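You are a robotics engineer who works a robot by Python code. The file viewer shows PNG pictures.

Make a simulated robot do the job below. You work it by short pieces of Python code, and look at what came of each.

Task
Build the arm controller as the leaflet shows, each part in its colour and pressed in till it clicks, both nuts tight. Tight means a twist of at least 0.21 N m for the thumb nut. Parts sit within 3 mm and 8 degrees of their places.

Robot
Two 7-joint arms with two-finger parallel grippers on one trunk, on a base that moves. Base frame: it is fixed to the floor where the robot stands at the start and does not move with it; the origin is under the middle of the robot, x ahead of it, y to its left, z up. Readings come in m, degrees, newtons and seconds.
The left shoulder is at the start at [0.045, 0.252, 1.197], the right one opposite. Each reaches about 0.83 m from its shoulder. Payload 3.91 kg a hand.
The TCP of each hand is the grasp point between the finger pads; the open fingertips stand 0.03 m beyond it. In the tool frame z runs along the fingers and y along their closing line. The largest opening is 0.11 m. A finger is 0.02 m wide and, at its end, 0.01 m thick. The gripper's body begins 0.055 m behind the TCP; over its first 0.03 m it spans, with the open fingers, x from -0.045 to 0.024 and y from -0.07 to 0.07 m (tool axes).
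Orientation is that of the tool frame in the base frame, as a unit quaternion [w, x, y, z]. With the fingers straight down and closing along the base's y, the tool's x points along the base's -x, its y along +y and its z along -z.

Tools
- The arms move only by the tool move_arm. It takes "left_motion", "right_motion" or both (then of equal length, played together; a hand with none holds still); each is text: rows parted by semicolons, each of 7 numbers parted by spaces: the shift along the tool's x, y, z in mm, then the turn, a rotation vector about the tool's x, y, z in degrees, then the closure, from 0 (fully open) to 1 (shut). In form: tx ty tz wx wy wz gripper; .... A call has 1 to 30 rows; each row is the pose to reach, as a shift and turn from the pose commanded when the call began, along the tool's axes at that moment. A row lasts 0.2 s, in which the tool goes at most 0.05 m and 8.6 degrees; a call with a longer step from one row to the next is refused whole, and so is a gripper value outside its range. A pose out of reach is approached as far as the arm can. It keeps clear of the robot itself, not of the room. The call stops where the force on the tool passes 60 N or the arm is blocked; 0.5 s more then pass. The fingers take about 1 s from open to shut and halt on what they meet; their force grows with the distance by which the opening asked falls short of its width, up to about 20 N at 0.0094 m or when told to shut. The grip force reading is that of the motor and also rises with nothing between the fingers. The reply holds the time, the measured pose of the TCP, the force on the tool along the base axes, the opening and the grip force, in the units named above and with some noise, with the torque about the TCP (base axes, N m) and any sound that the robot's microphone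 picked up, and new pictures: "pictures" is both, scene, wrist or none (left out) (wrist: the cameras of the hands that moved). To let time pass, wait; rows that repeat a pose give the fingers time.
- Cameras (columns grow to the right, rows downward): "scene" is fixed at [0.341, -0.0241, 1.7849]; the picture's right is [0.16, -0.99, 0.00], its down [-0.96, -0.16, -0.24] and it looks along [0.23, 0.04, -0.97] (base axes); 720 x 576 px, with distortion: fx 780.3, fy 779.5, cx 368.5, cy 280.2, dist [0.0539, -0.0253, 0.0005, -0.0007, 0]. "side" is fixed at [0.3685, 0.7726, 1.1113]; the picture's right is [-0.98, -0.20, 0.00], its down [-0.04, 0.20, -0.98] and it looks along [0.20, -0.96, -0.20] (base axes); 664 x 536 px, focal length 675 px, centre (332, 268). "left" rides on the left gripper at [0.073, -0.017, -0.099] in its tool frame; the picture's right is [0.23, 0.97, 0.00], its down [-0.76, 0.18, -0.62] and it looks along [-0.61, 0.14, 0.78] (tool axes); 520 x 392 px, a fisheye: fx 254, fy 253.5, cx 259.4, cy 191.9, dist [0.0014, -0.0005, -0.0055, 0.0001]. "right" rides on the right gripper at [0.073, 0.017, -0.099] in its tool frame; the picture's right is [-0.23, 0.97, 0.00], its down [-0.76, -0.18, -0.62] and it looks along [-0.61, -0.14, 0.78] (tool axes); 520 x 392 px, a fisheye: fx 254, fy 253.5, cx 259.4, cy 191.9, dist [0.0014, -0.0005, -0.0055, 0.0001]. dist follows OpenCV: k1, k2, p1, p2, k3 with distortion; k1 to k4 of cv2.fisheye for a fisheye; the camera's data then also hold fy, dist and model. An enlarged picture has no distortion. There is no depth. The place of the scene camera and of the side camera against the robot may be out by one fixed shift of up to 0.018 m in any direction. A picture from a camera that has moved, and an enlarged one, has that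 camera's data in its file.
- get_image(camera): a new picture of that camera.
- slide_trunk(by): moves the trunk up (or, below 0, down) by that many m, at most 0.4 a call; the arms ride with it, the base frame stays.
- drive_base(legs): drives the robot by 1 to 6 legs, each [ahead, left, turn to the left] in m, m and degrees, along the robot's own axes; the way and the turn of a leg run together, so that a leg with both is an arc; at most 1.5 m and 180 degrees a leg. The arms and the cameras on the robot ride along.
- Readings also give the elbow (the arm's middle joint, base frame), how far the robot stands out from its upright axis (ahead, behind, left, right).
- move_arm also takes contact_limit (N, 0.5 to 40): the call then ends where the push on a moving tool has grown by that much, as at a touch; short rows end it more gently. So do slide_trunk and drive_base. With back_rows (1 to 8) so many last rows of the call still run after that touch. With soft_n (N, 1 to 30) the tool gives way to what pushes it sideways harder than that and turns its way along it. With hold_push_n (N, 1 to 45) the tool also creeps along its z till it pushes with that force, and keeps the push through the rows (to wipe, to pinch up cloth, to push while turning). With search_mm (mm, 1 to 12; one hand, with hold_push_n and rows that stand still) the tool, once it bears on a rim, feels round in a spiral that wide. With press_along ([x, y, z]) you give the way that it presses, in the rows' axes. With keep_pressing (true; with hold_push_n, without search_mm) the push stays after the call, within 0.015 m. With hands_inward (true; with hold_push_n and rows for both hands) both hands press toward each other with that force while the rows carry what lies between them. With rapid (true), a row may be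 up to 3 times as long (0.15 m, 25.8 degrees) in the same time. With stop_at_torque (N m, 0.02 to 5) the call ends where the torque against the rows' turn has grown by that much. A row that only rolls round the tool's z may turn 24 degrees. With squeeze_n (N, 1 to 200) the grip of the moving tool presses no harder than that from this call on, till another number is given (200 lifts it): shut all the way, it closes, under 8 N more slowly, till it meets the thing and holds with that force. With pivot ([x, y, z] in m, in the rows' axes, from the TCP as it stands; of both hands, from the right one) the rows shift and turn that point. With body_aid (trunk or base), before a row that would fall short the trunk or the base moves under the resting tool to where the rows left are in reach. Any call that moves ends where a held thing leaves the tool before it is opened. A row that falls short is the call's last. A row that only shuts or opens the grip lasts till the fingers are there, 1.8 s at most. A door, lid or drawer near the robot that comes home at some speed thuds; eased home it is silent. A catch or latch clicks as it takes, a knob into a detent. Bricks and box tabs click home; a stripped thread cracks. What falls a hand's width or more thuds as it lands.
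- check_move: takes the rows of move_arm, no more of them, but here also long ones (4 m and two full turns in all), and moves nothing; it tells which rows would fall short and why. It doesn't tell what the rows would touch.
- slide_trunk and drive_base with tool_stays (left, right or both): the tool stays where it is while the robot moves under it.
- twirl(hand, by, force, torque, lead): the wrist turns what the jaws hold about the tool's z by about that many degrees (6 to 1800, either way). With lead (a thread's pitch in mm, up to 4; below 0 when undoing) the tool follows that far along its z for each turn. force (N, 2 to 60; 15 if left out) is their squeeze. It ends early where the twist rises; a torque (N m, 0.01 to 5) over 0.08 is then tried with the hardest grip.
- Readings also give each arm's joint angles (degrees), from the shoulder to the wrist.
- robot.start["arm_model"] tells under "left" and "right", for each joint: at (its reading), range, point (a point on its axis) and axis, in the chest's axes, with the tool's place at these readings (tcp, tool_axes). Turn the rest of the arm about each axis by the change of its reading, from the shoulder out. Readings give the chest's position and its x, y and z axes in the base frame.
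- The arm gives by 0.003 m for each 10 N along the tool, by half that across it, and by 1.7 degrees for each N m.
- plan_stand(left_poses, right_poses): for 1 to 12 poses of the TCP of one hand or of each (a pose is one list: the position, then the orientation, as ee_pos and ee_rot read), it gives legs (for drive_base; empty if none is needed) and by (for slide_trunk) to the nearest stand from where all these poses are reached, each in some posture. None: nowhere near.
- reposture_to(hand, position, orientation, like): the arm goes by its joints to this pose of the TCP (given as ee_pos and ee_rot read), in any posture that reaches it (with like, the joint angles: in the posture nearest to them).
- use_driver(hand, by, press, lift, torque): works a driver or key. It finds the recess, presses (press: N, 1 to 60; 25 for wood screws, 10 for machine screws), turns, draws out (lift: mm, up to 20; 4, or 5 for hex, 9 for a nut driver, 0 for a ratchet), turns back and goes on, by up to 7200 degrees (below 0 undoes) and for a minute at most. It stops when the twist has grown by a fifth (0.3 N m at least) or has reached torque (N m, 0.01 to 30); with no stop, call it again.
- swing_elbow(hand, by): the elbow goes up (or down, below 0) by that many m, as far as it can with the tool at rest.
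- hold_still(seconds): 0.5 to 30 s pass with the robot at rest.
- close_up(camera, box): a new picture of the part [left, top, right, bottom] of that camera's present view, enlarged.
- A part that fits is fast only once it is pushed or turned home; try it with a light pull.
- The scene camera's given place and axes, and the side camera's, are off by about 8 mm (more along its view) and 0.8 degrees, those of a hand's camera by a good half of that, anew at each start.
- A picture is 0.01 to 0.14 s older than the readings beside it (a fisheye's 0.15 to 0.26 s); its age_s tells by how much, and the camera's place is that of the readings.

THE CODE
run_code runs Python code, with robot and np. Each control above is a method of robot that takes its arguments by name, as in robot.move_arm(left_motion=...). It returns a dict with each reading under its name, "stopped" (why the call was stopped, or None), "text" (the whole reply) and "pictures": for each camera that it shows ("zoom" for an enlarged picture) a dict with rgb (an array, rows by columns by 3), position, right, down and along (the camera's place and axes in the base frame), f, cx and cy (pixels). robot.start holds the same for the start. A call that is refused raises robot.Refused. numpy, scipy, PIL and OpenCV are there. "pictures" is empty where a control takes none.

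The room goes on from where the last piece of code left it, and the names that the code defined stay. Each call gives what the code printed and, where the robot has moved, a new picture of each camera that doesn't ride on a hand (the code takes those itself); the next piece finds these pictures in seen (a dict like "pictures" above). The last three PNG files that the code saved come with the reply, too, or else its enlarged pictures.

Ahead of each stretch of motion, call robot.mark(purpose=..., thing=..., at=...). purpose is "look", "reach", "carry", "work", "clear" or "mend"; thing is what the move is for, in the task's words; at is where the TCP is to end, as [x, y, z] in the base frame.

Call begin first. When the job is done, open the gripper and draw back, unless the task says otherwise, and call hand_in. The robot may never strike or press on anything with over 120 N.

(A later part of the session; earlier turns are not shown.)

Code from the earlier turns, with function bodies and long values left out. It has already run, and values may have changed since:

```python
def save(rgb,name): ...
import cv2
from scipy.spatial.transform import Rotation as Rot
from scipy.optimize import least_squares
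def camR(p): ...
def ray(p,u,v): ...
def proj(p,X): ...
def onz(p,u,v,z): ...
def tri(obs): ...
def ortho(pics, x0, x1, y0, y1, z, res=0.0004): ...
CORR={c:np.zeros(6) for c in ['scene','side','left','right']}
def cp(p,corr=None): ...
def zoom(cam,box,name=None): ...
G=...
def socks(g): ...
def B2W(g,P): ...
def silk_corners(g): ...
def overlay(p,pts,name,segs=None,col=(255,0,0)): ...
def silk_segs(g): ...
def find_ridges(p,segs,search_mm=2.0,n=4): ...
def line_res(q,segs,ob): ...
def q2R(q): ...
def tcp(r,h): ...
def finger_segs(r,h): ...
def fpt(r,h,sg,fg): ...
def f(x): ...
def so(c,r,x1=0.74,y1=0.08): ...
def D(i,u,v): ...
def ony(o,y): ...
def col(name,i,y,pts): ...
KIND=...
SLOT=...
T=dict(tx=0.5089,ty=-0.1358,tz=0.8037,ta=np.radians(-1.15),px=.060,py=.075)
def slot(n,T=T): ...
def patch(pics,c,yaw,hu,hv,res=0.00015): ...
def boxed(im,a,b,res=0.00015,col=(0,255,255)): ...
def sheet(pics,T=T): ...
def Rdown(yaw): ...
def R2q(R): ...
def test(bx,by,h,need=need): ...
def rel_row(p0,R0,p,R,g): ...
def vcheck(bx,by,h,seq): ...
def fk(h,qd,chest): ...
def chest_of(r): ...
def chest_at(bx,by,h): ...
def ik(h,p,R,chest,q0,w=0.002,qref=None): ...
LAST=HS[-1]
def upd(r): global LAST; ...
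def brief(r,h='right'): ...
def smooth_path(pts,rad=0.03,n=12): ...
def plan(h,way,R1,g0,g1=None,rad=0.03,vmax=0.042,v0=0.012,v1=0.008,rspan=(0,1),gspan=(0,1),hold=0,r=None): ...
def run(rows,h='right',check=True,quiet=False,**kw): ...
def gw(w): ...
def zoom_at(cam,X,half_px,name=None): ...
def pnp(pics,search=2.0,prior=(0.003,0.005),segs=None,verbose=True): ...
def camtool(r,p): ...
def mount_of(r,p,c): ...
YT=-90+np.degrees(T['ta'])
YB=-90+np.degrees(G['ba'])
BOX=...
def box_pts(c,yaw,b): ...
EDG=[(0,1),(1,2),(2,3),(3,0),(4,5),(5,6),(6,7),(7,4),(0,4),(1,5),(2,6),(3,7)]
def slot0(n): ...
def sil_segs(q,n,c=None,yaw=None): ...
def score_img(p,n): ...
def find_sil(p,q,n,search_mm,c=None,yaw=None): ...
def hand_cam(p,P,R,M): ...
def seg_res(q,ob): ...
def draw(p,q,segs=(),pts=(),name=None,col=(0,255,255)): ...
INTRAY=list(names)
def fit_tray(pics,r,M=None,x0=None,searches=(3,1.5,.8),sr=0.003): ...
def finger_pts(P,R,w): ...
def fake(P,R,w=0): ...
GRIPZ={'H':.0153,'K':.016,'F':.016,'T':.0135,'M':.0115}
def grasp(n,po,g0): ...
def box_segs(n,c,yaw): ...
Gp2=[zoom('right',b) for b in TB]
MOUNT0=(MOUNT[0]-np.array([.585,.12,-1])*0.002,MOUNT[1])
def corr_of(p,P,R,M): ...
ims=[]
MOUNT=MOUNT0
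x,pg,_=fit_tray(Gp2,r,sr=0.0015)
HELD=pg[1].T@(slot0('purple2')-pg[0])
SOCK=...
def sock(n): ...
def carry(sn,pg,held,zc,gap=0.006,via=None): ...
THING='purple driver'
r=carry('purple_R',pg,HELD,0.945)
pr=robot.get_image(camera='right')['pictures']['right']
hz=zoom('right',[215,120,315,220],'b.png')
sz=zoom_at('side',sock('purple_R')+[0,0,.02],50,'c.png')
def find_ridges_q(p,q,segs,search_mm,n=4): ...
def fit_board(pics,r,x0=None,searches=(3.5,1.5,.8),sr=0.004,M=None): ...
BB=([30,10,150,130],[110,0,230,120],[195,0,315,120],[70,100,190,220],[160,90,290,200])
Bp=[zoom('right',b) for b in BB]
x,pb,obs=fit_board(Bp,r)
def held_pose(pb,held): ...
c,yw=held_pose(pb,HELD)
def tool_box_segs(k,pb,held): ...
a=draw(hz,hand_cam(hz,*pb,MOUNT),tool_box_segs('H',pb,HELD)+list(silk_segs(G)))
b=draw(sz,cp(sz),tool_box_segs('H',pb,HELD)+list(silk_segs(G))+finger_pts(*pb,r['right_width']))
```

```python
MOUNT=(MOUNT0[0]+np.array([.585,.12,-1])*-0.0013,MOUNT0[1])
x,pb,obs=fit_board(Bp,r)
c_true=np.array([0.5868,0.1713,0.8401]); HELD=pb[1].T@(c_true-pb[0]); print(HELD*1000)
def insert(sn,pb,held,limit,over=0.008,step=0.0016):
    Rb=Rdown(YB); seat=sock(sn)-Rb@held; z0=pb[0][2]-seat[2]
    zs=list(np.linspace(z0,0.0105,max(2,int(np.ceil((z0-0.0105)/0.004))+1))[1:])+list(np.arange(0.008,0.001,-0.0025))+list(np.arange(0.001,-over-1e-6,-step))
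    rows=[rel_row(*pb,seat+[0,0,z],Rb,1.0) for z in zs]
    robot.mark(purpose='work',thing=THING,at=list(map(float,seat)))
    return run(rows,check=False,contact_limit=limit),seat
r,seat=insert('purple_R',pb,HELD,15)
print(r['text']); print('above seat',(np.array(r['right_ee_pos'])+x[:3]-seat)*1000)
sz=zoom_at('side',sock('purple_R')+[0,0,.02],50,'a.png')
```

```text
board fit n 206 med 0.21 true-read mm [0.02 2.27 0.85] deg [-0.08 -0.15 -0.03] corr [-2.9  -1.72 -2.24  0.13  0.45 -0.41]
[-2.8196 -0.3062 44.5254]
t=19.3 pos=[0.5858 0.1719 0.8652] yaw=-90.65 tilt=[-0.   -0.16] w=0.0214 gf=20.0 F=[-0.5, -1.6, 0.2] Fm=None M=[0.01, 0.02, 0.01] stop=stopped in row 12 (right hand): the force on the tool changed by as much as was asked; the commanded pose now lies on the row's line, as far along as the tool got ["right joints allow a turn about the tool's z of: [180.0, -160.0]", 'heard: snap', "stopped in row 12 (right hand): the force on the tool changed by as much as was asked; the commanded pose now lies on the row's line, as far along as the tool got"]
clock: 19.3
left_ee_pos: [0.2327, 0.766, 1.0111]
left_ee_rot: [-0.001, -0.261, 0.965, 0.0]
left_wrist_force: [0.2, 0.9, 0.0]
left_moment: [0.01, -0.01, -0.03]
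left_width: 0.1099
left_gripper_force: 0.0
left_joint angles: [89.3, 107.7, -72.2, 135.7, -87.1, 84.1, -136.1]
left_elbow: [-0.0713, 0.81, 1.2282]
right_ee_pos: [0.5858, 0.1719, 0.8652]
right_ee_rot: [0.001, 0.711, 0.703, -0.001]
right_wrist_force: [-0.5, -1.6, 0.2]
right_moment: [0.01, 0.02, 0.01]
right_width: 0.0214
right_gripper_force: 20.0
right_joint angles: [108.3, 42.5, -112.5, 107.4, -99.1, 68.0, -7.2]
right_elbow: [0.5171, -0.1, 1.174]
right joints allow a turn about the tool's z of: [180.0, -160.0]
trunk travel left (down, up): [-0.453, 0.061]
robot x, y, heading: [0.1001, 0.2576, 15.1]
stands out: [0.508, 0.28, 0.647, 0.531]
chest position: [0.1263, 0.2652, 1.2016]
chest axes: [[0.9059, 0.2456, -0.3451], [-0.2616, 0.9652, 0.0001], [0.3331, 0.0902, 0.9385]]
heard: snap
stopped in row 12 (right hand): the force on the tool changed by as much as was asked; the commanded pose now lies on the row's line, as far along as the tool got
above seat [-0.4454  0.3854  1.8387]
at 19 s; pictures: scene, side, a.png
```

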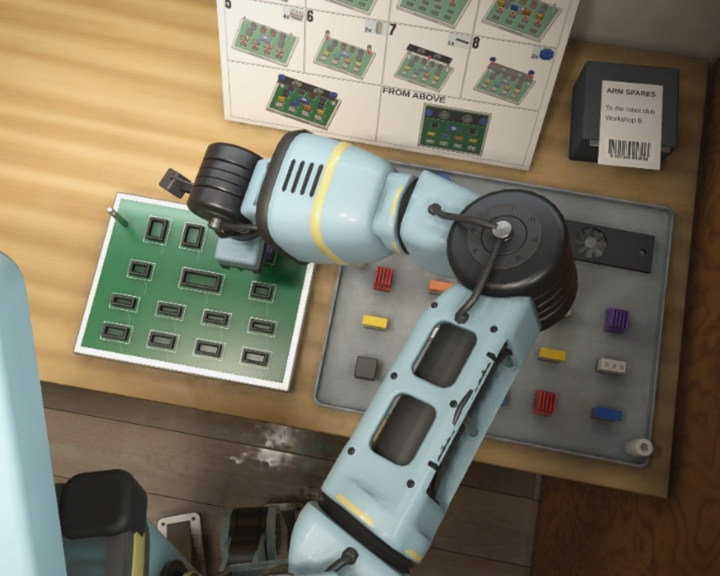

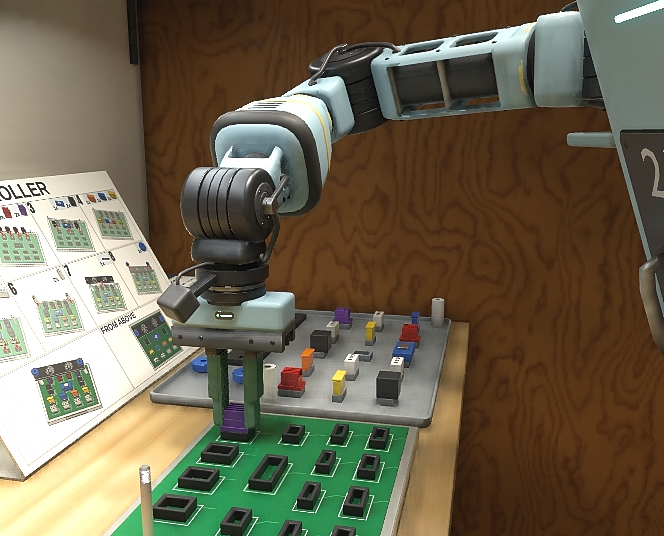

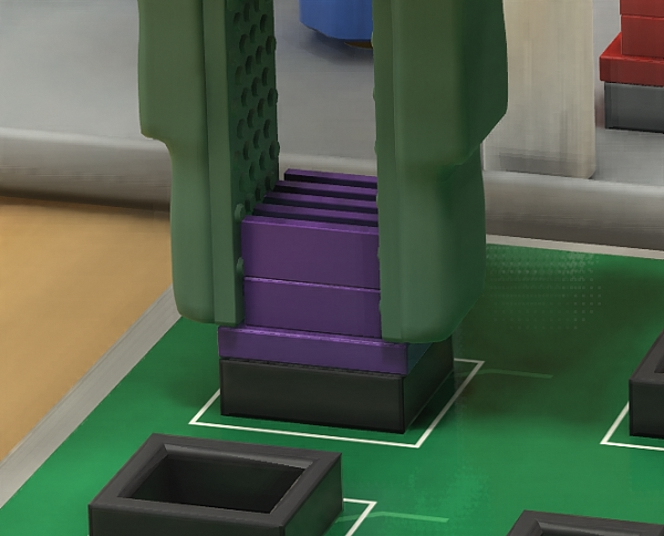

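```python
r=run(["0 0 -1.0 0 0 0 1"]*3,check=False)
def refit_board(verbose=True,scene=True):
    pics=[zoom('side',[u,425,u+130,530]) for u in (120,210,300)]+[zoom('side',[300,395,430,500])]
    if scene: pics+=[zoom('scene',[u,v,u+125,v+100]) for u,v in ((70,270),(190,290),(95,195))]
    for sm in (3,1):
        obs=[(cp(p),find_ridges(p,silk_segs(G),sm,3)) for p in pics]; obs=[o for o in obs if len(o[1])]
        def f(x):
            g=dict(G,bx=x[0],by=x[1],ba=x[2]); sg=silk_segs(g); return np.concatenate([line_res(q,sg,ob)/.5 for q,ob in obs])
        s=least_squares(f,[G['bx'],G['by'],G['ba']],x_scale=.01,loss='cauchy'); G.update(bx=s.x[0],by=s.x[1],ba=s.x[2])
    global YB; YB=-90+np.degrees(G['ba'])
    if verbose: print('board',round(G['bx'],4),round(G['by'],4),round(np.degrees(G['ba']),2),'n',len(s.fun),'med',np.median(np.abs(s.fun)).round(2))
print(G['bx'],G['by'],np.degrees(G['ba'])); refit_board()
sz=zoom_at('side',sock('purple_R')+[0,0,.02],50,'a.png')
```

```text
t=19.9 pos=[0.5857 0.1718 0.8652] yaw=-90.65 tilt=[ 0.16 -0.16] w=0.0214 gf=19.8 F=[2.2, 0.1, 0.1] Fm=[2.19, -0.03, -0.18] M=[0.03, 0.01, 0.0] stop=None ["right joints allow a turn about the tool's z of: [180.0, -160.0]"]
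0.5222498665803458 0.24416549926418674 -1.060371693253044
board 0.522 0.2441 -1.14 n 279 med 0.38
at 20 s; pictures: scene, side, a.png
```

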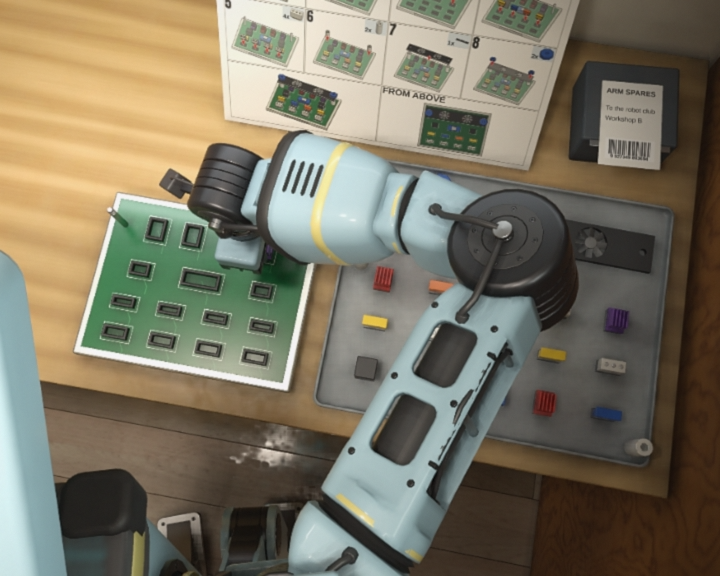

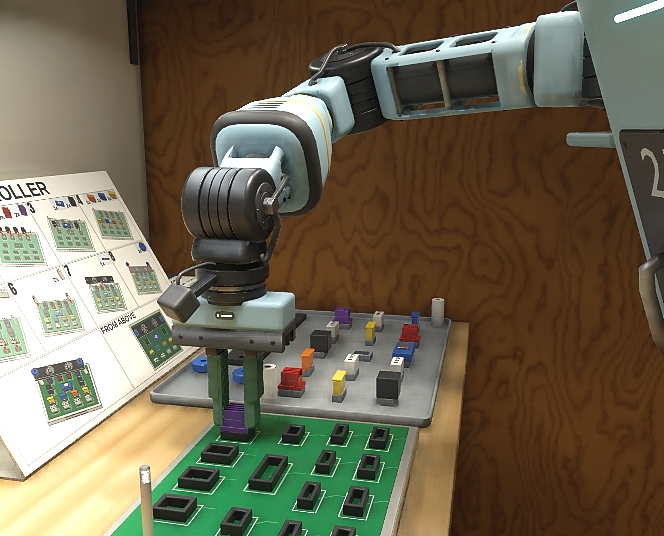

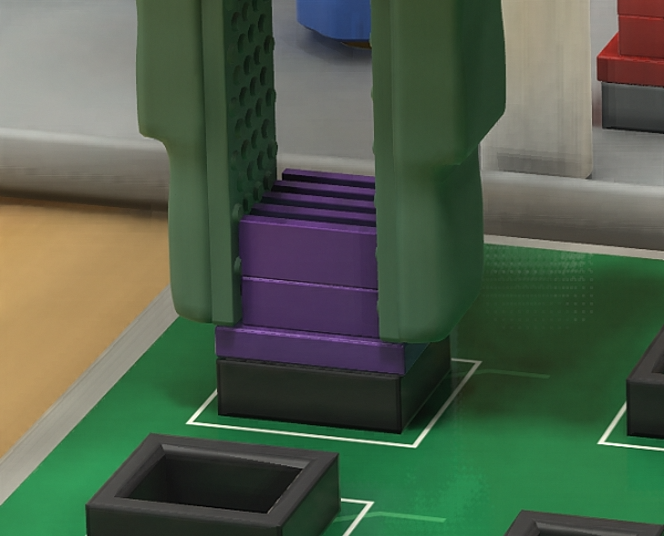

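```python
r=run(["0 0 -1.5 0 0 0 1"]*3,check=False)
sz=zoom_at('side',sock('purple_R')+[0,0,.02],50,'a.png')
```

```text
t=20.6 pos=[0.5857 0.1718 0.8652] yaw=-90.65 tilt=[ 0.16 -0.16] w=0.0214 gf=19.9 F=[3.4, 1.3, -4.8] Fm=[2.81, 1.17, -5.15] M=[0.08, -0.09, -0.01] stop=None ["right joints allow a turn about the tool's z of: [180.0, -160.0]"]
at 21 s; pictures: scene, side, a.png
```

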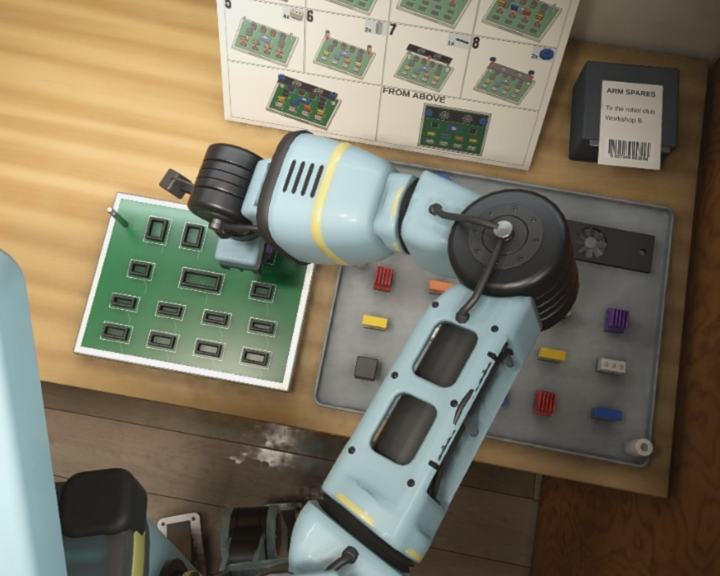

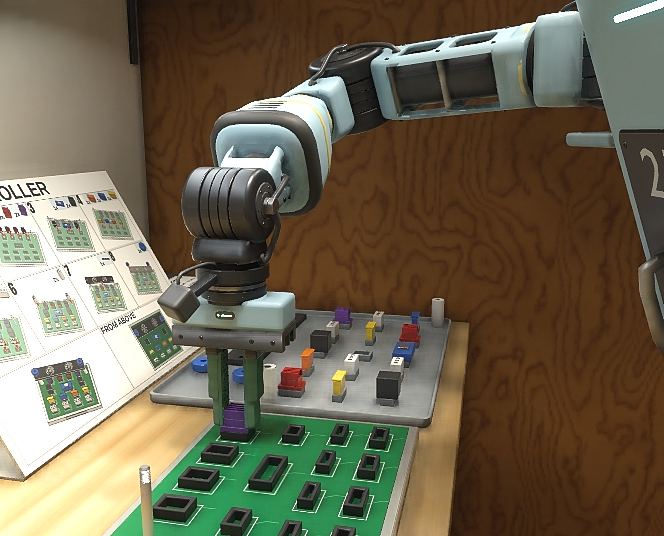

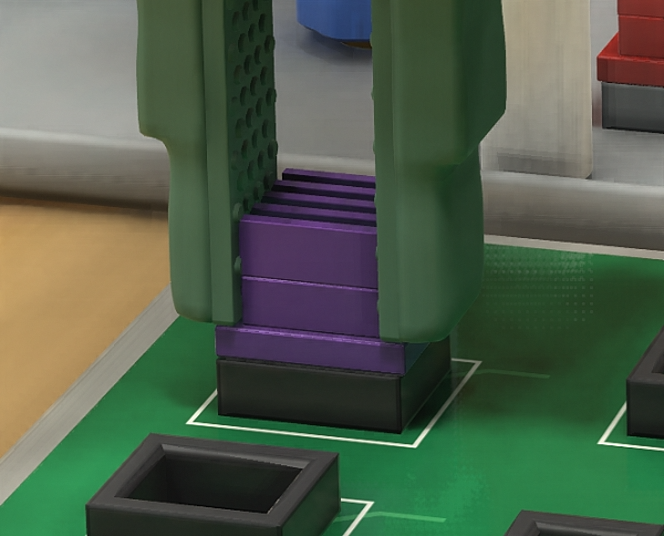

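```python
CORR['right']=np.r_[np.array([-2.3,-1.75,-2.6])/1000,np.radians([0.10,0.46,-0.41])]
def cam_pose(p,w=0):
    q=cp(p); R=camR(q)@MOUNT[1].T; return fake(q['position']-R@MOUNT[0],R,w)
x,pp,obs=fit_tray(Gp2,cam_pose(Gp2[0]),sr=0.0002); print('part in tool',pp[1].T@(slot0('purple2')-pp[0])*1000,pp[0])
for p,ob in obs:
    e=seg_res(hand_cam(p,*pp,MOUNT),ob)
    d={}
    for o,ee in zip(ob,e): d.setdefault((tuple(o[0].round(3)),tuple(o[1].round(3))),[]).append(ee)
    for k,v in d.items(): print([float(t) for t in k[0]],[float(t) for t in k[1]],np.round(np.median(v),1))
    print()
```

```text
tray fit n 107 med 0.5 true-read mm [ 0.99 -1.13  0.79] deg [-0.   -0.    0.03]
part in tool [-3.4022 -1.2633 45.5295] [ 0.5103 -0.1326  0.8492]
[0.504, -0.046, 0.83] [0.518, -0.046, 0.83] 0.1
[0.518, -0.046, 0.83] [0.518, -0.046, 0.813] -2.3
[0.517, -0.076, 0.813] [0.517, -0.076, 0.83] -0.0
[0.517, -0.076, 0.83] [0.503, -0.076, 0.83] 0.1
[0.503, -0.076, 0.83] [0.504, -0.046, 0.83] -1.0
[0.457, -0.075, 0.813] [0.457, -0.075, 0.83] -0.2
[0.457, -0.075, 0.83] [0.443, -0.074, 0.83] -0.2
[0.443, -0.074, 0.83] [0.444, -0.045, 0.83] 1.2
[0.444, -0.045, 0.83] [0.458, -0.045, 0.83] 0.4
[0.458, -0.045, 0.83] [0.458, -0.045, 0.813] 0.1

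[0.576, -0.047, 0.833] [0.576, -0.078, 0.833] 3.2
[0.576, -0.078, 0.833] [0.564, -0.077, 0.833] 0.1
[0.517, -0.076, 0.813] [0.517, -0.076, 0.83] -0.0
[0.517, -0.076, 0.83] [0.503, -0.076, 0.83] 0.3

[0.457, -0.075, 0.813] [0.457, -0.075, 0.83] -0.2
[0.457, -0.075, 0.83] [0.443, -0.074, 0.83] -0.2
[0.462, -0.109, 0.813] [0.461, -0.161, 0.813] -0.5
[0.461, -0.161, 0.825] [0.436, -0.16, 0.825] -2.4
[0.436, -0.16, 0.825] [0.437, -0.109, 0.825] -3.0
[0.437, -0.109, 0.825] [0.437, -0.109, 0.813] -1.7
[0.437, -0.109, 0.813] [0.462, -0.109, 0.813] -1.3

[0.582, -0.125, 0.838] [0.581, -0.15, 0.838] -0.3
[0.581, -0.15, 0.838] [0.556, -0.149, 0.838] -0.8
[0.556, -0.149, 0.838] [0.556, -0.149, 0.813] -1.6
[0.582, -0.125, 0.813] [0.582, -0.125, 0.838] -2.0
[0.575, -0.197, 0.83] [0.574, -0.227, 0.83] -1.7
[0.575, -0.197, 0.813] [0.575, -0.197, 0.83] -0.1
at 21 s; pictures: none, as the robot has not moved
```

```python
OPEN={'H':.035,'K':.039,'F':.025,'T':.027,'M':.039}
TOFF=np.array([-0.0001,-0.0006,-0.0010])
def now_pose():
    p=dict(robot.get_image(camera='right')['pictures']['right'],cam='right'); P,R,_=tcp(cam_pose(p),'right'); return P,R
def to_part(n,thing,w_rel,zc=0.93,via=None):
    global THING
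    k=SLOT[n][0]; P,R=now_pose(); s=slot0(n)
    robot.mark(purpose='clear',thing=THING,at=[float(P[0]),float(P[1]),float(zc)])
    run([f"0 0 0 0 0 0 {gw(w_rel):.4f}"],check=False,quiet=True,**{})
    THING=thing; P,R=now_pose()
    des=np.array([s[0],s[1],T['tz']+KIND[k]['top']+0.012+0.03])
    robot.mark(purpose='reach',thing=THING,at=[float(s[0]),float(s[1]),T['tz']+GRIPZ[k]+0.03])
    way=[[P[0],P[1],zc]]+(via or [])+[[des[0],des[1],zc],des]
    rows=plan('right',way,Rdown(YT),gw(w_rel),gw(OPEN[k]),rad=[max(0.012,zc-P[2]-0.024)]+[0.05]*len(via or [])+[0.035],vmax=0.042,v0=0.01,v1=0.007,rspan=(.3,.8),gspan=(.35,.7),hold=2,r=fake(P,R))
    return run(rows)
TB2=([120,0,260,110],[240,0,380,110],[110,90,260,230],[240,70,400,230])
def tray_pose(n=None,name=None):
    pics=[zoom('right',b) for b in TB2]
    x,pp,obs=fit_tray(pics,cam_pose(pics[0]),sr=0.0003); 
    if name:
        ims=[draw(p,hand_cam(p,*pp,MOUNT),[o[:2] for o in ob],[o[2] for o in ob]) for p,ob in obs]
        save(np.vstack([np.hstack(ims[:2]),np.hstack(ims[2:])]),name)
    pp=(pp[0]+TOFF,pp[1])
    if n: print('part in tool',(pp[1].T@(slot0(n)-pp[0])*1000).round(2),'true-read',((pp[0]-LAST['right_ee_pos'])*1000).round(2),'tilt',np.degrees(pp[1][:2,2]).round(2))
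    return pp
r=to_part('red1','red driver',0.033)
po=tray_pose('red1','a.png')
sz=zoom_at('side',slot('red1')+[0,0,.0],50); draw(sz,cp(sz),finger_pts(*po,r['right_width']),name='b.png');
```

```text
t=23.9 pos=[0.57   0.0089 0.8803] yaw=-91.46 tilt=[-0.16  0.16] w=0.0353 gf=0.0 F=[-0.5, 0.4, 0.4] Fm=[0.3, 0.09, 0.18] M=[-0.01, 0.01, 0.0] stop=None ["right joints allow a turn about the tool's z of: [190.0, -140.0]"]
tray fit n 52 med 0.49 true-read mm [-1.   -1.12 -0.78] deg [ 0.   -0.    0.32]
part in tool [ 3.24  2.58 75.25] true-read [-0.25  0.95 -1.33] tilt [-0.38 -0.06]
at 24 s; pictures: scene, side, a.png, b.png
```

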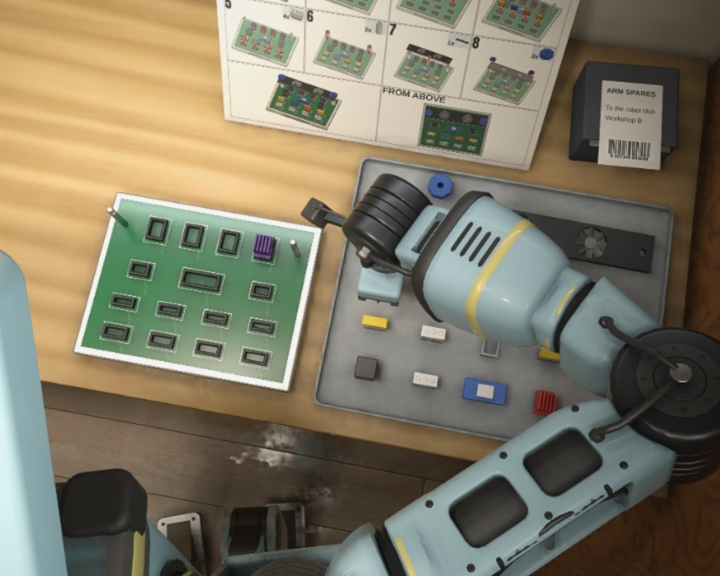

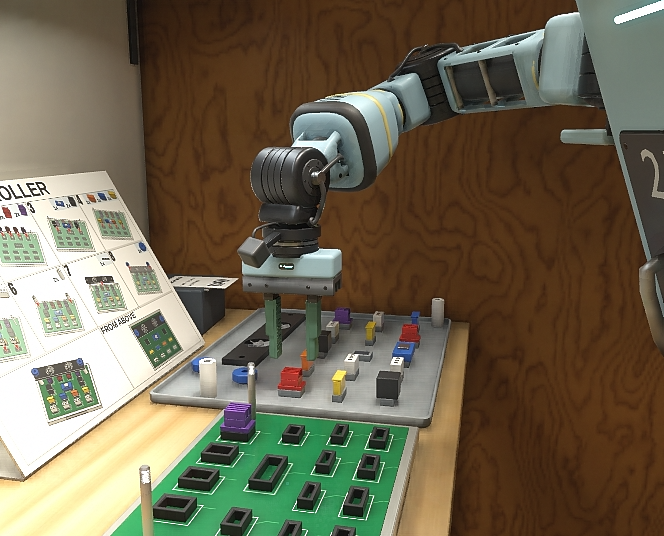

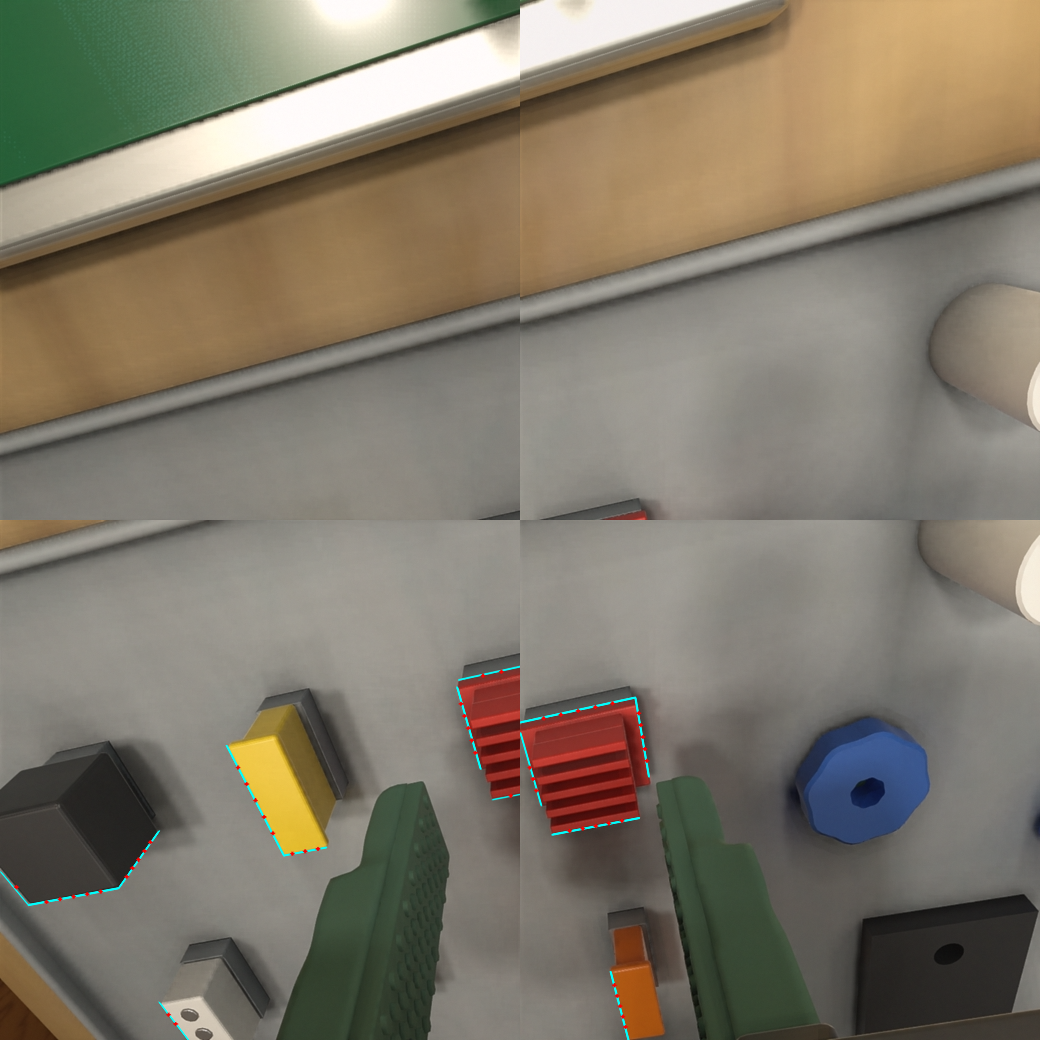

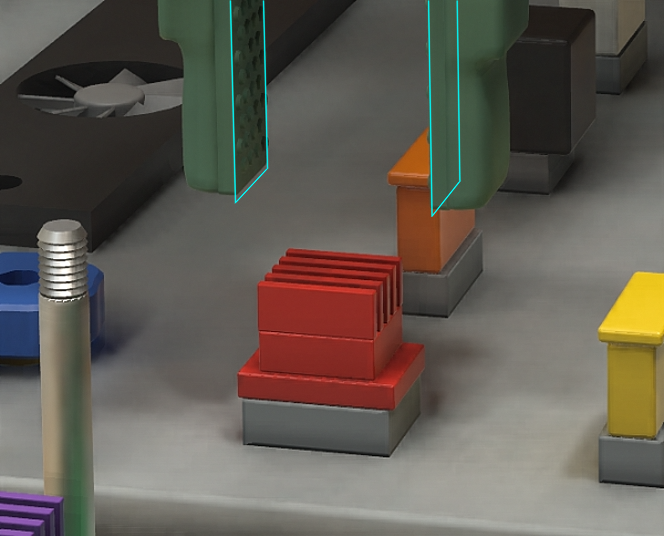

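```python
a=zoom('side',[160,335,290,420],'a.png'); b=zoom('right',[340,20,470,150],'b.png')
c=zoom('side',[140,285,460,430],'c.png')
refit_board()
```

```text
board 0.522 0.2441 -1.14 n 287 med 0.38
at 24 s; pictures: a.png, b.png, c.png
```

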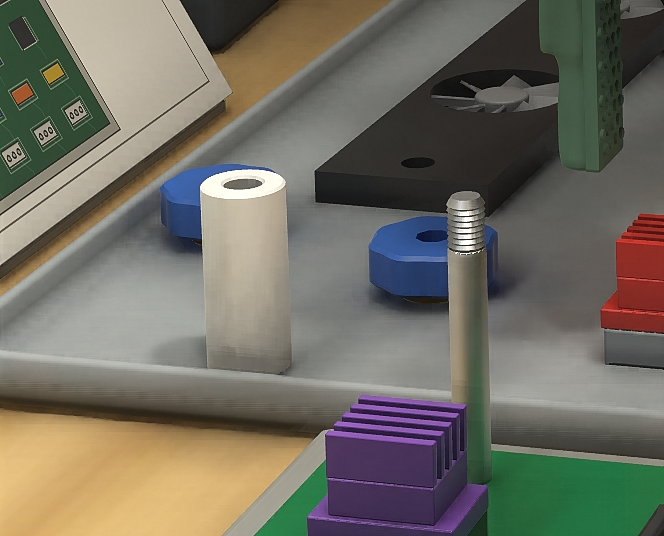

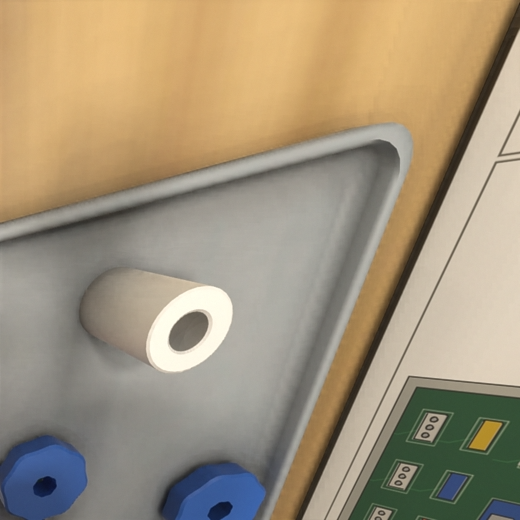

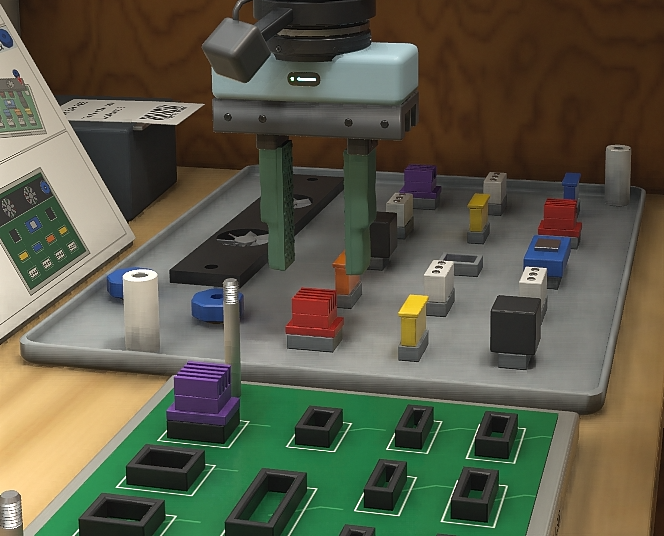

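```python
def fit_xy(pics,searches=(3,1.5,.8),free_z=False):
    P,R,w=tcp(cam_pose(pics[0]),'right'); x=np.zeros(3); msk=np.array([1,1,1. if free_z else 0])
    for sm in searches:
        obs=[(p,[o for n in INTRAY for o in find_sil(p,hand_cam(p,P+x,R,MOUNT),n,sm)]) for p in pics]
        f=lambda x:np.concatenate([seg_res(hand_cam(p,P+x*msk,R,MOUNT),ob) for p,ob in obs]+[x/.01])
        s=least_squares(f,x,x_scale=0.01,loss='soft_l1'); x=s.x*msk
    print('xy fit n',len(s.fun),'med',np.median(np.abs(s.fun)).round(2),'fit-cam mm',(x*1000).round(2))
    return (P+x,R),obs
TB2=([120,0,260,110],[240,0,380,110],[90,80,240,230],[195,80,335,200],[280,60,430,230])
pics=[zoom('right',b) for b in TB2]
po,_=fit_xy(pics); fit_xy(pics,free_z=True); pp,_=fit_xy(Gp2); print(pp[1].T@(slot0('purple2')-pp[0])*1000); fit_xy(Gp2,free_z=True)
print('board hover: fit-cam',(pb[0]-cam_pose(Bp[0])['right_ee_pos'])*1000)
print(po[1].T@(slot0('red1')-po[0])*1000)
draw(sz,cp(sz),finger_pts(*po,r['right_width']),name='a.png');
```

```text
xy fit n 63 med 0.6 fit-cam mm [-0.83 -1.06  0.  ]
xy fit n 64 med 0.82 fit-cam mm [-1.   -1.23 -0.42]
xy fit n 107 med 0.83 fit-cam mm [ 0.87 -1.2   0.  ]
[-3.3246 -1.1459 44.7356]
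xy fit n 110 med 0.72 fit-cam mm [ 0.92 -1.13  0.82]
board hover: fit-cam [-0.6582 -0.0241 -0.3064]
[ 2.4943  2.2567 77.0345]
at 24 s; pictures: a.png
```

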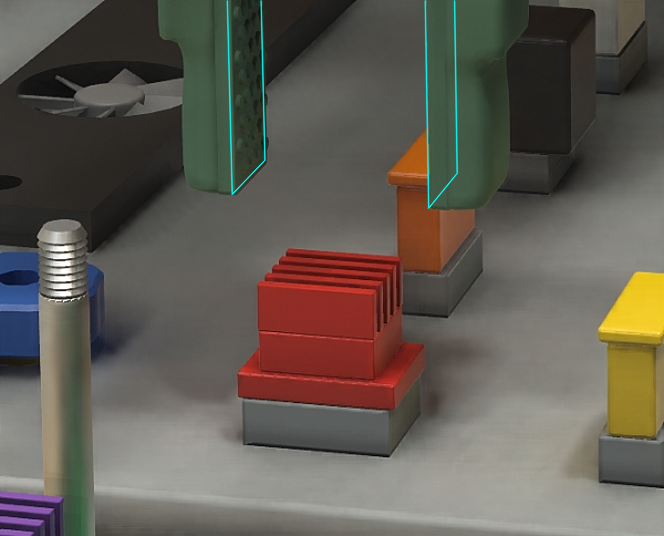

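```python
def tray_pose(n):
    pics=[zoom('right',b) for b in TB2]; po,obs=fit_xy(pics)
    print('part in tool',(po[1].T@(slot0(n)-po[0])*1000).round(2),'tilt',np.degrees(po[1][:2,2]).round(2))
    return po
def grasp(n,po):
    k=SLOT[n][0]; s=slot0(n); Rt=Rdown(YT); des=s+[0,0,GRIPZ[k]+0.03]+Rt@np.array([0,0.0003,0]); g0=gw(OPEN[k])
    mid=[des[0],des[1],po[0][2]-0.010]
    rows=plan('right',[mid,des],Rt,g0,rad=0.005,vmax=0.015,v0=0.008,v1=0.005,rspan=(0,.5),r=fake(*po))
    rows+=[rel_row(*po,des,Rt,1.0)]*2
    r=run(rows); INTRAY.remove(n); pg=tray_pose(n)
    held=pg[1].T@(slot0(n)-pg[0]); held[0]+=0.0003; held[1]=-0.0003
    return r,pg,held
def board_pose(k,held,sn,pic=True):
    pics=[zoom('right',b) for b in BB]
    x,pb,obs=fit_board(pics,cam_pose(pics[0]),sr=0.002)
    c=pb[0]+pb[1]@held; print('foot - socket mm',((c-sock(sn))*1000).round(2),'tilt',np.degrees(pb[1][:2,2]).round(2),'yaw',round(np.degrees(np.arctan2(-pb[1][1,0],-pb[1][0,0]))-YB,2))
    if pic:
        hz=zoom('right',[215,105,320,215]); sz=zoom_at('side',sock(sn)+[0,0,.022],46)
        a=draw(hz,hand_cam(hz,*pb,MOUNT),tool_box_segs(k,pb,held)); b=draw(sz,cp(sz),tool_box_segs(k,pb,held))
        save(np.hstack([np.pad(a,((0,b.shape[0]-a.shape[0]),(0,0),(0,0))),b]),'a.png')
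    return pb
r,pg,HELD=grasp('red1',po)
assert 0.019<r['right_width']<0.023
r=carry('red_R',pg,HELD,0.945)
pb=board_pose('H',HELD,'red_R')
```

```text
t=25.7 pos=[0.5729 0.0141 0.8487] yaw=-90.97 tilt=[-0.16  0.16] w=0.0213 gf=20.3 F=[-0.8, 0.7, 2.3] Fm=[-0.65, -0.16, 2.13] M=[0.03, 0.08, 0.01] stop=None ["right joints allow a turn about the tool's z of: [190.0, -150.0]"]
xy fit n 27 med 0.14 fit-cam mm [ 0.56 -0.73  0.  ]
part in tool [-2.25 -0.1  44.9 ] tilt [0.03 0.1 ]
t=28.6 pos=[0.5859 0.2204 0.8799] yaw=-91.54 tilt=[-0.08 -0.08] w=0.0215 gf=20.1 F=[0.1, 0.6, -0.3] Fm=[-0.09, 0.03, -0.41] M=[-0.01, 0.02, 0.01] stop=None ["right joints allow a turn about the tool's z of: [180.0, -160.0]"]
board fit n 182 med 0.17 true-read mm [0.58 0.43 0.75] deg [-0.01  0.02  0.08] corr [-1.92 -1.75 -3.54  0.08  0.49 -0.48]
foot - socket mm [-0.67  1.08 14.39] tilt [-0.12 -0.13] yaw -0.29
at 29 s; pictures: scene, side, a.png
```

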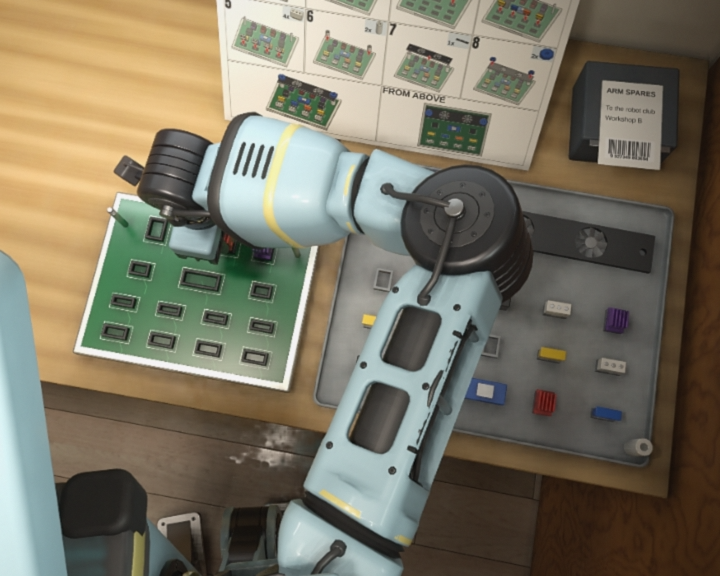

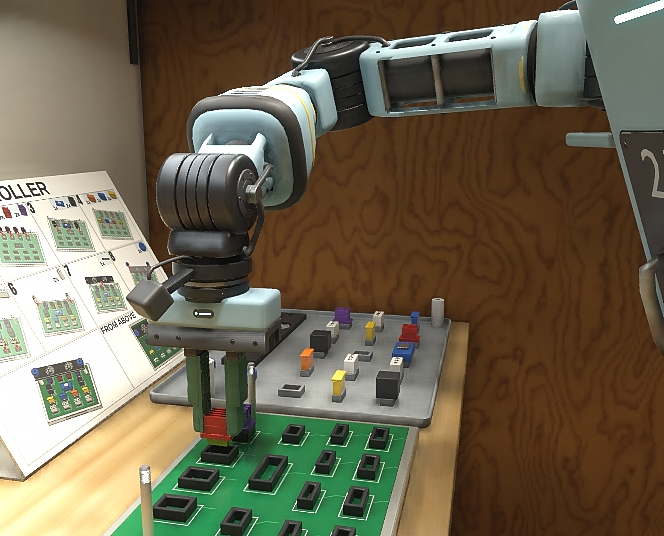

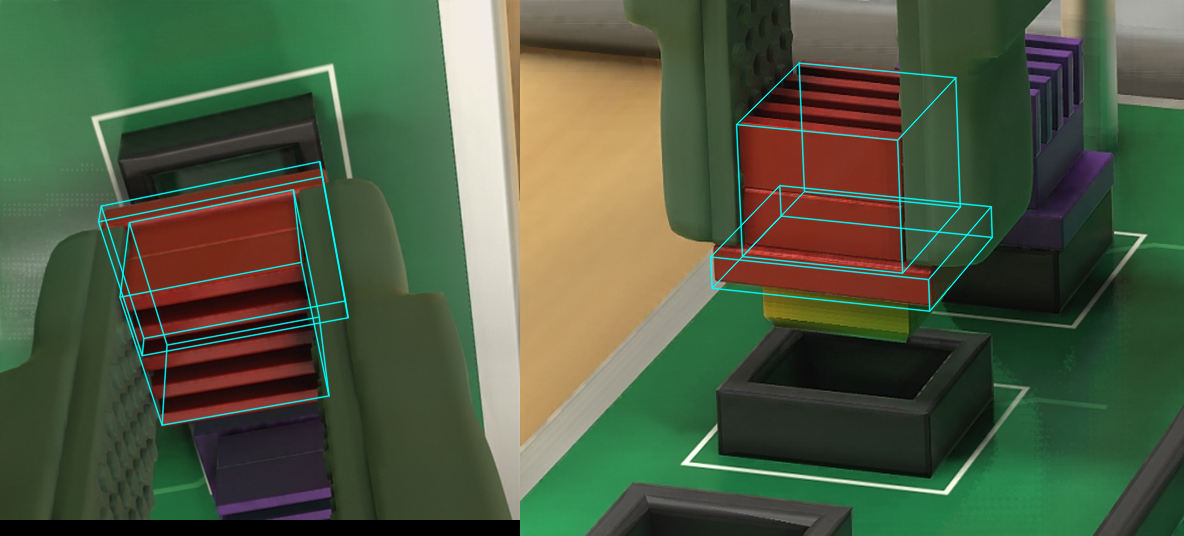

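```python
def insert(sn,pb,held,limit=16,over=0.008,step=0.0016):
    Rb=Rdown(YB); seat=sock(sn)-Rb@held; z0=pb[0][2]-seat[2]
    zs=list(np.linspace(z0,0.0105,max(2,int(np.ceil((z0-0.0105)/0.004))+1))[1:])+list(np.arange(0.008,0.001,-0.0025))+list(np.arange(0.001,-over-1e-6,-step))
    rows=[rel_row(*pb,seat+[0,0,z],Rb,1.0) for z in zs]
    robot.mark(purpose='work',thing=THING,at=list(map(float,seat)))
    z_before=LAST['right_ee_pos'][2]
    r=run(rows,check=False,contact_limit=limit,quiet=True); snap='snap' in r['text']
    print('SNAP' if snap else 'NO SNAP','above seat mm',round((z0-(z_before-r['right_ee_pos'][2]))*1000,2),'F',r['right_wrist_force'],'M',r['right_moment'],'w',r['right_width'],(r['stopped'] or 'ran through')[:20],[l for l in r['text'].split('\n') if 'heard' in l])
    return r,snap
def pull(r):
    d=2.3+max(0,r['right_wrist_force'][2])*0.3
    r2=run([f"0 0 {-d:.2f} 0 0 0 1"]*3,check=False,quiet=True)
    print('pull',round(d,1),'F',r2['right_mean force'],'rose mm',round((r2['right_ee_pos'][2]-r['right_ee_pos'][2])*1000,2),[l for l in r2['text'].split('\n') if 'heard' in l]); return r2
r,snap=insert('red_R',pb,HELD)
if snap: r=pull(r)
sz=zoom_at('side',sock('red_R')+[0,0,.02],50,'a.png'); refit_board()
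```

```text
SNAP above seat mm -1.32 F [-1.7, 1.2, 13.4] M [0.03, 0.15, -0.02] w 0.0215 ran through ['heard: snap']
pull 6.3 F [-0.21, 3.21, -1.61] rose mm 0.1 []
board 0.522 0.244 -1.16 n 262 med 0.38
at 32 s; pictures: scene, side, a.png
```

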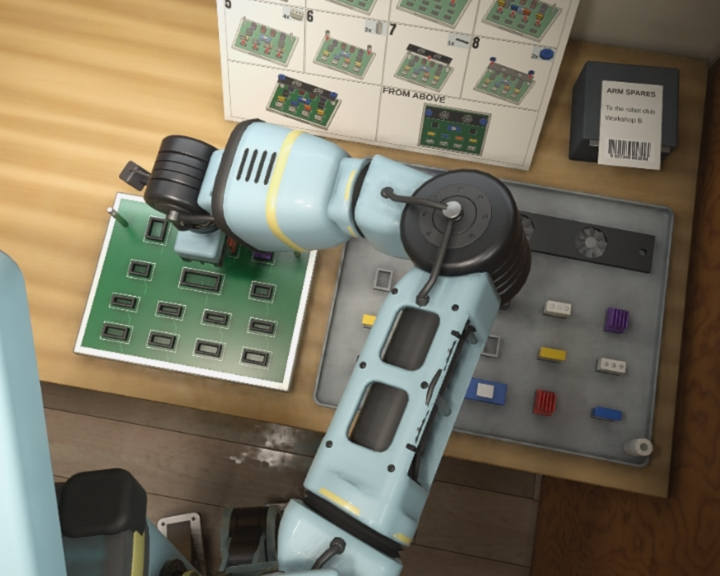

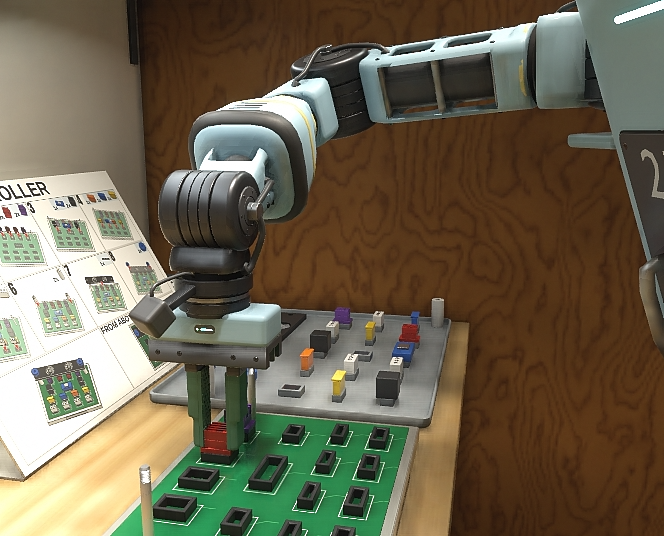

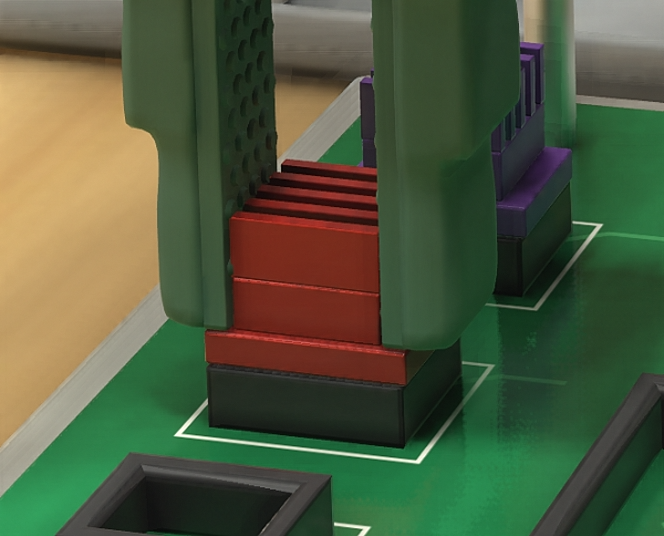

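```python
def pull(r):
    d=2.3+max(0,r['right_wrist_force'][2])*0.34
    r2=run([f"0 0 {-d:.2f} 0 0 0 1"]*3,check=False,quiet=True)
    print('pull',round(d,1),'F',r2['right_mean force'],'rose mm',round((r2['right_ee_pos'][2]-r['right_ee_pos'][2])*1000,2),[l for l in r2['text'].split('\n') if 'heard' in l]); return r2
def tray_view(n,po,name='b.png'):
    k=SLOT[n][0]; hz=zoom('right',[195,80,335,220]); sz=zoom_at('side',slot(n),46)
    a=draw(hz,hand_cam(hz,*po,MOUNT),box_segs(n,slot0(n),T['ta'])); b=draw(sz,cp(sz),finger_pts(*po,LAST['right_width'])+box_segs(n,slot0(n),T['ta']))
    save(np.hstack([np.pad(a,((0,b.shape[0]-a.shape[0]),(0,0),(0,0))),b]),name)
r=to_part('red2','red driver',0.033); print(r['right_elbow'],r['right_joint angles'],r['stands out'])
po=tray_pose('red2'); tray_view('red2',po)
```

```text
t=35.9 pos=[ 0.4464 -0.2127  0.8746] yaw=-91.30 tilt=[-0.16  0.16] w=0.0343 gf=0.0 F=[-0.5, -0.2, 0.1] Fm=[0.12, -0.01, 0.17] M=[-0.04, 0.01, 0.0] stop=None ["right joints allow a turn about the tool's z of: [250.0, -110.0]"]
[0.1684, -0.3029, 1.1646] [117.9, 116.7, -120.7, 122.0, -105.9, 72.5, -64.8] [0.327, 0.28, 0.647, 0.629]
xy fit n 109 med 1.15 fit-cam mm [ 0.3  -1.62  0.  ]
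part in tool [ 2.66  0.22 70.39] tilt [-0.01  0.12]
at 36 s; pictures: scene, side, b.png
```

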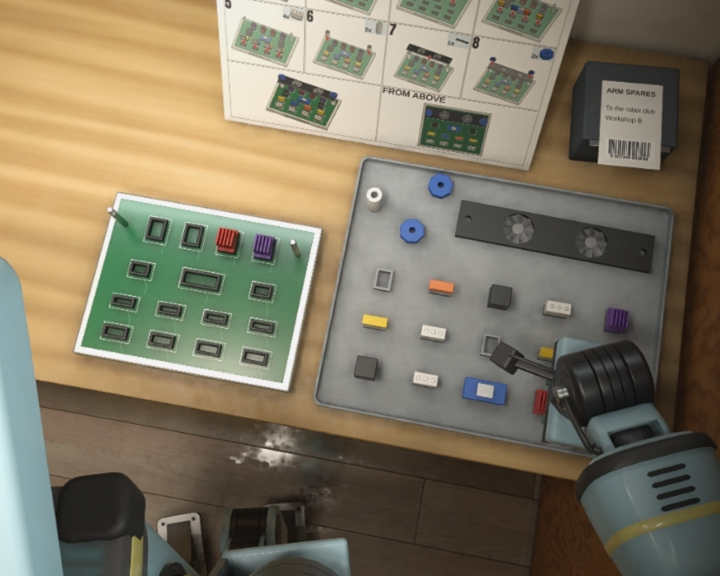

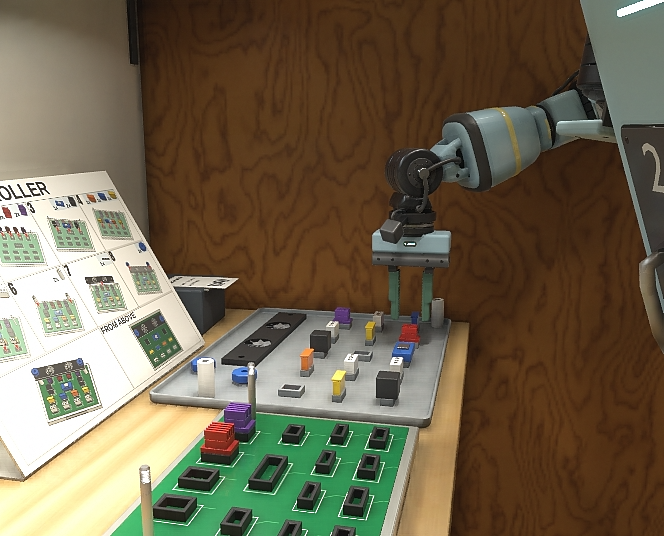

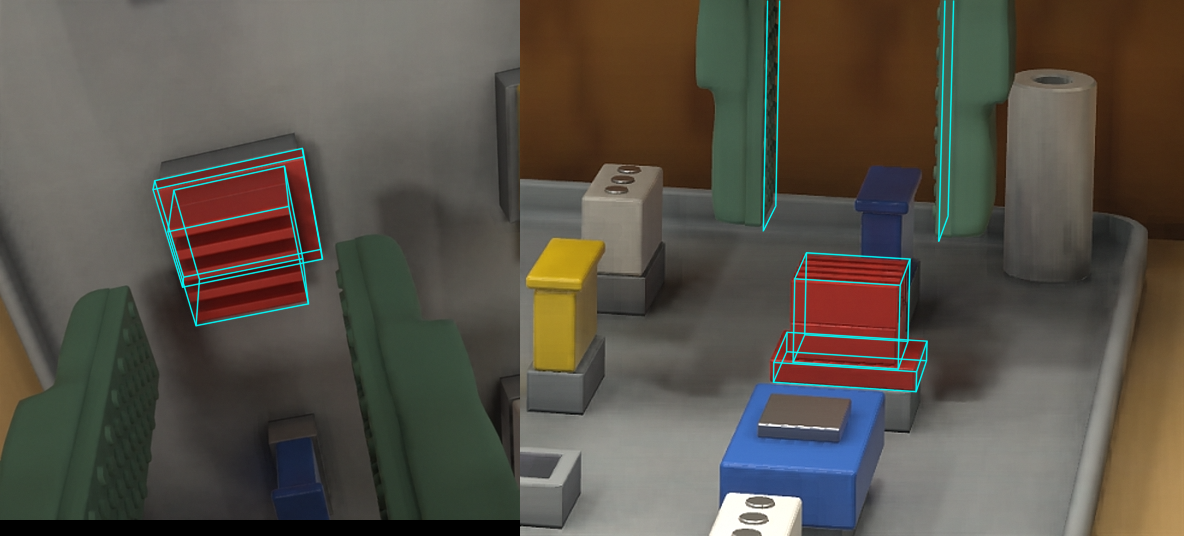

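```python
def refit_tray():
    pics=[zoom('scene',[u,v,u+150,v+120]) for u in (345,420,520) for v in (255,335)]
    for sm in (2.5,1):
        obs=[(cp(p),[(n,o) for n in INTRAY for o in find_sil(p,cp(p),n,sm)]) for p in pics]
        c0=np.array([T['tx'],T['ty'],0])
        def f(x):
            Rz=Rot.from_euler('z',x[2]).as_matrix(); mv=lambda X:Rz@(X-c0)+c0+[x[0],x[1],0]
            return np.concatenate([seg_res(q,[(mv(o[0]),mv(o[1]),o[2]) for n,o in ob]) for q,ob in obs])
        s=least_squares(f,np.zeros(3),x_scale=.01,loss='cauchy'); T['tx']+=s.x[0];T['ty']+=s.x[1];T['ta']+=s.x[2]
    global YT; YT=-90+np.degrees(T['ta'])
    print('tray',round(T['tx'],4),round(T['ty'],4),round(np.degrees(T['ta']),2),'n',len(s.fun),'med',np.median(np.abs(s.fun)).round(2))
refit_tray(); po=tray_pose('red2')
r,pg,HELD=grasp('red2',po)
assert 0.019<r['right_width']<0.023
r=carry('red_L',pg,HELD,0.945)
pb=board_pose('H',HELD,'red_L')
```

```text
tray 0.5098 -0.136 -1.25 n 221 med 0.61
xy fit n 109 med 1.33 fit-cam mm [ 1.15 -1.74  0.  ]
part in tool [ 2.69  0.15 70.39] tilt [-0.01  0.12]
t=38.0 pos=[ 0.4468 -0.2061  0.8512] yaw=-91.30 tilt=[-0.16  0.16] w=0.0214 gf=20.0 F=[0.3, 0.0, -0.5] Fm=[-0.19, 0.12, -0.13] M=[0.02, 0.01, 0.03] stop=None ["right joints allow a turn about the tool's z of: [250.0, -110.0]"]
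xy fit n 67 med 0.96 fit-cam mm [ 1.27 -0.84  0.  ]
part in tool [-3.18 -0.22 45.94] tilt [-0.08  0.1 ]
t=42.3 pos=[0.5877 0.2691 0.8784] yaw=-90.97 tilt=[ 0.4  -0.08] w=0.0214 gf=19.7 F=[0.4, -1.0, 0.3] Fm=[0.14, 0.44, -0.23] M=[0.02, 0.0, 0.0] stop=None ["right joints allow a turn about the tool's z of: [170.0, -170.0]"]
board fit n 164 med 0.26 true-read mm [ 0.13 -1.2   0.35] deg [-0.02  0.01 -0.  ] corr [-1.87 -0.7  -2.17  0.07  0.46 -0.41]
foot - socket mm [ 0.11  0.41 14.03] tilt [ 0.36 -0.09] yaw 0.29
at 42 s; pictures: scene, side, a.png
```

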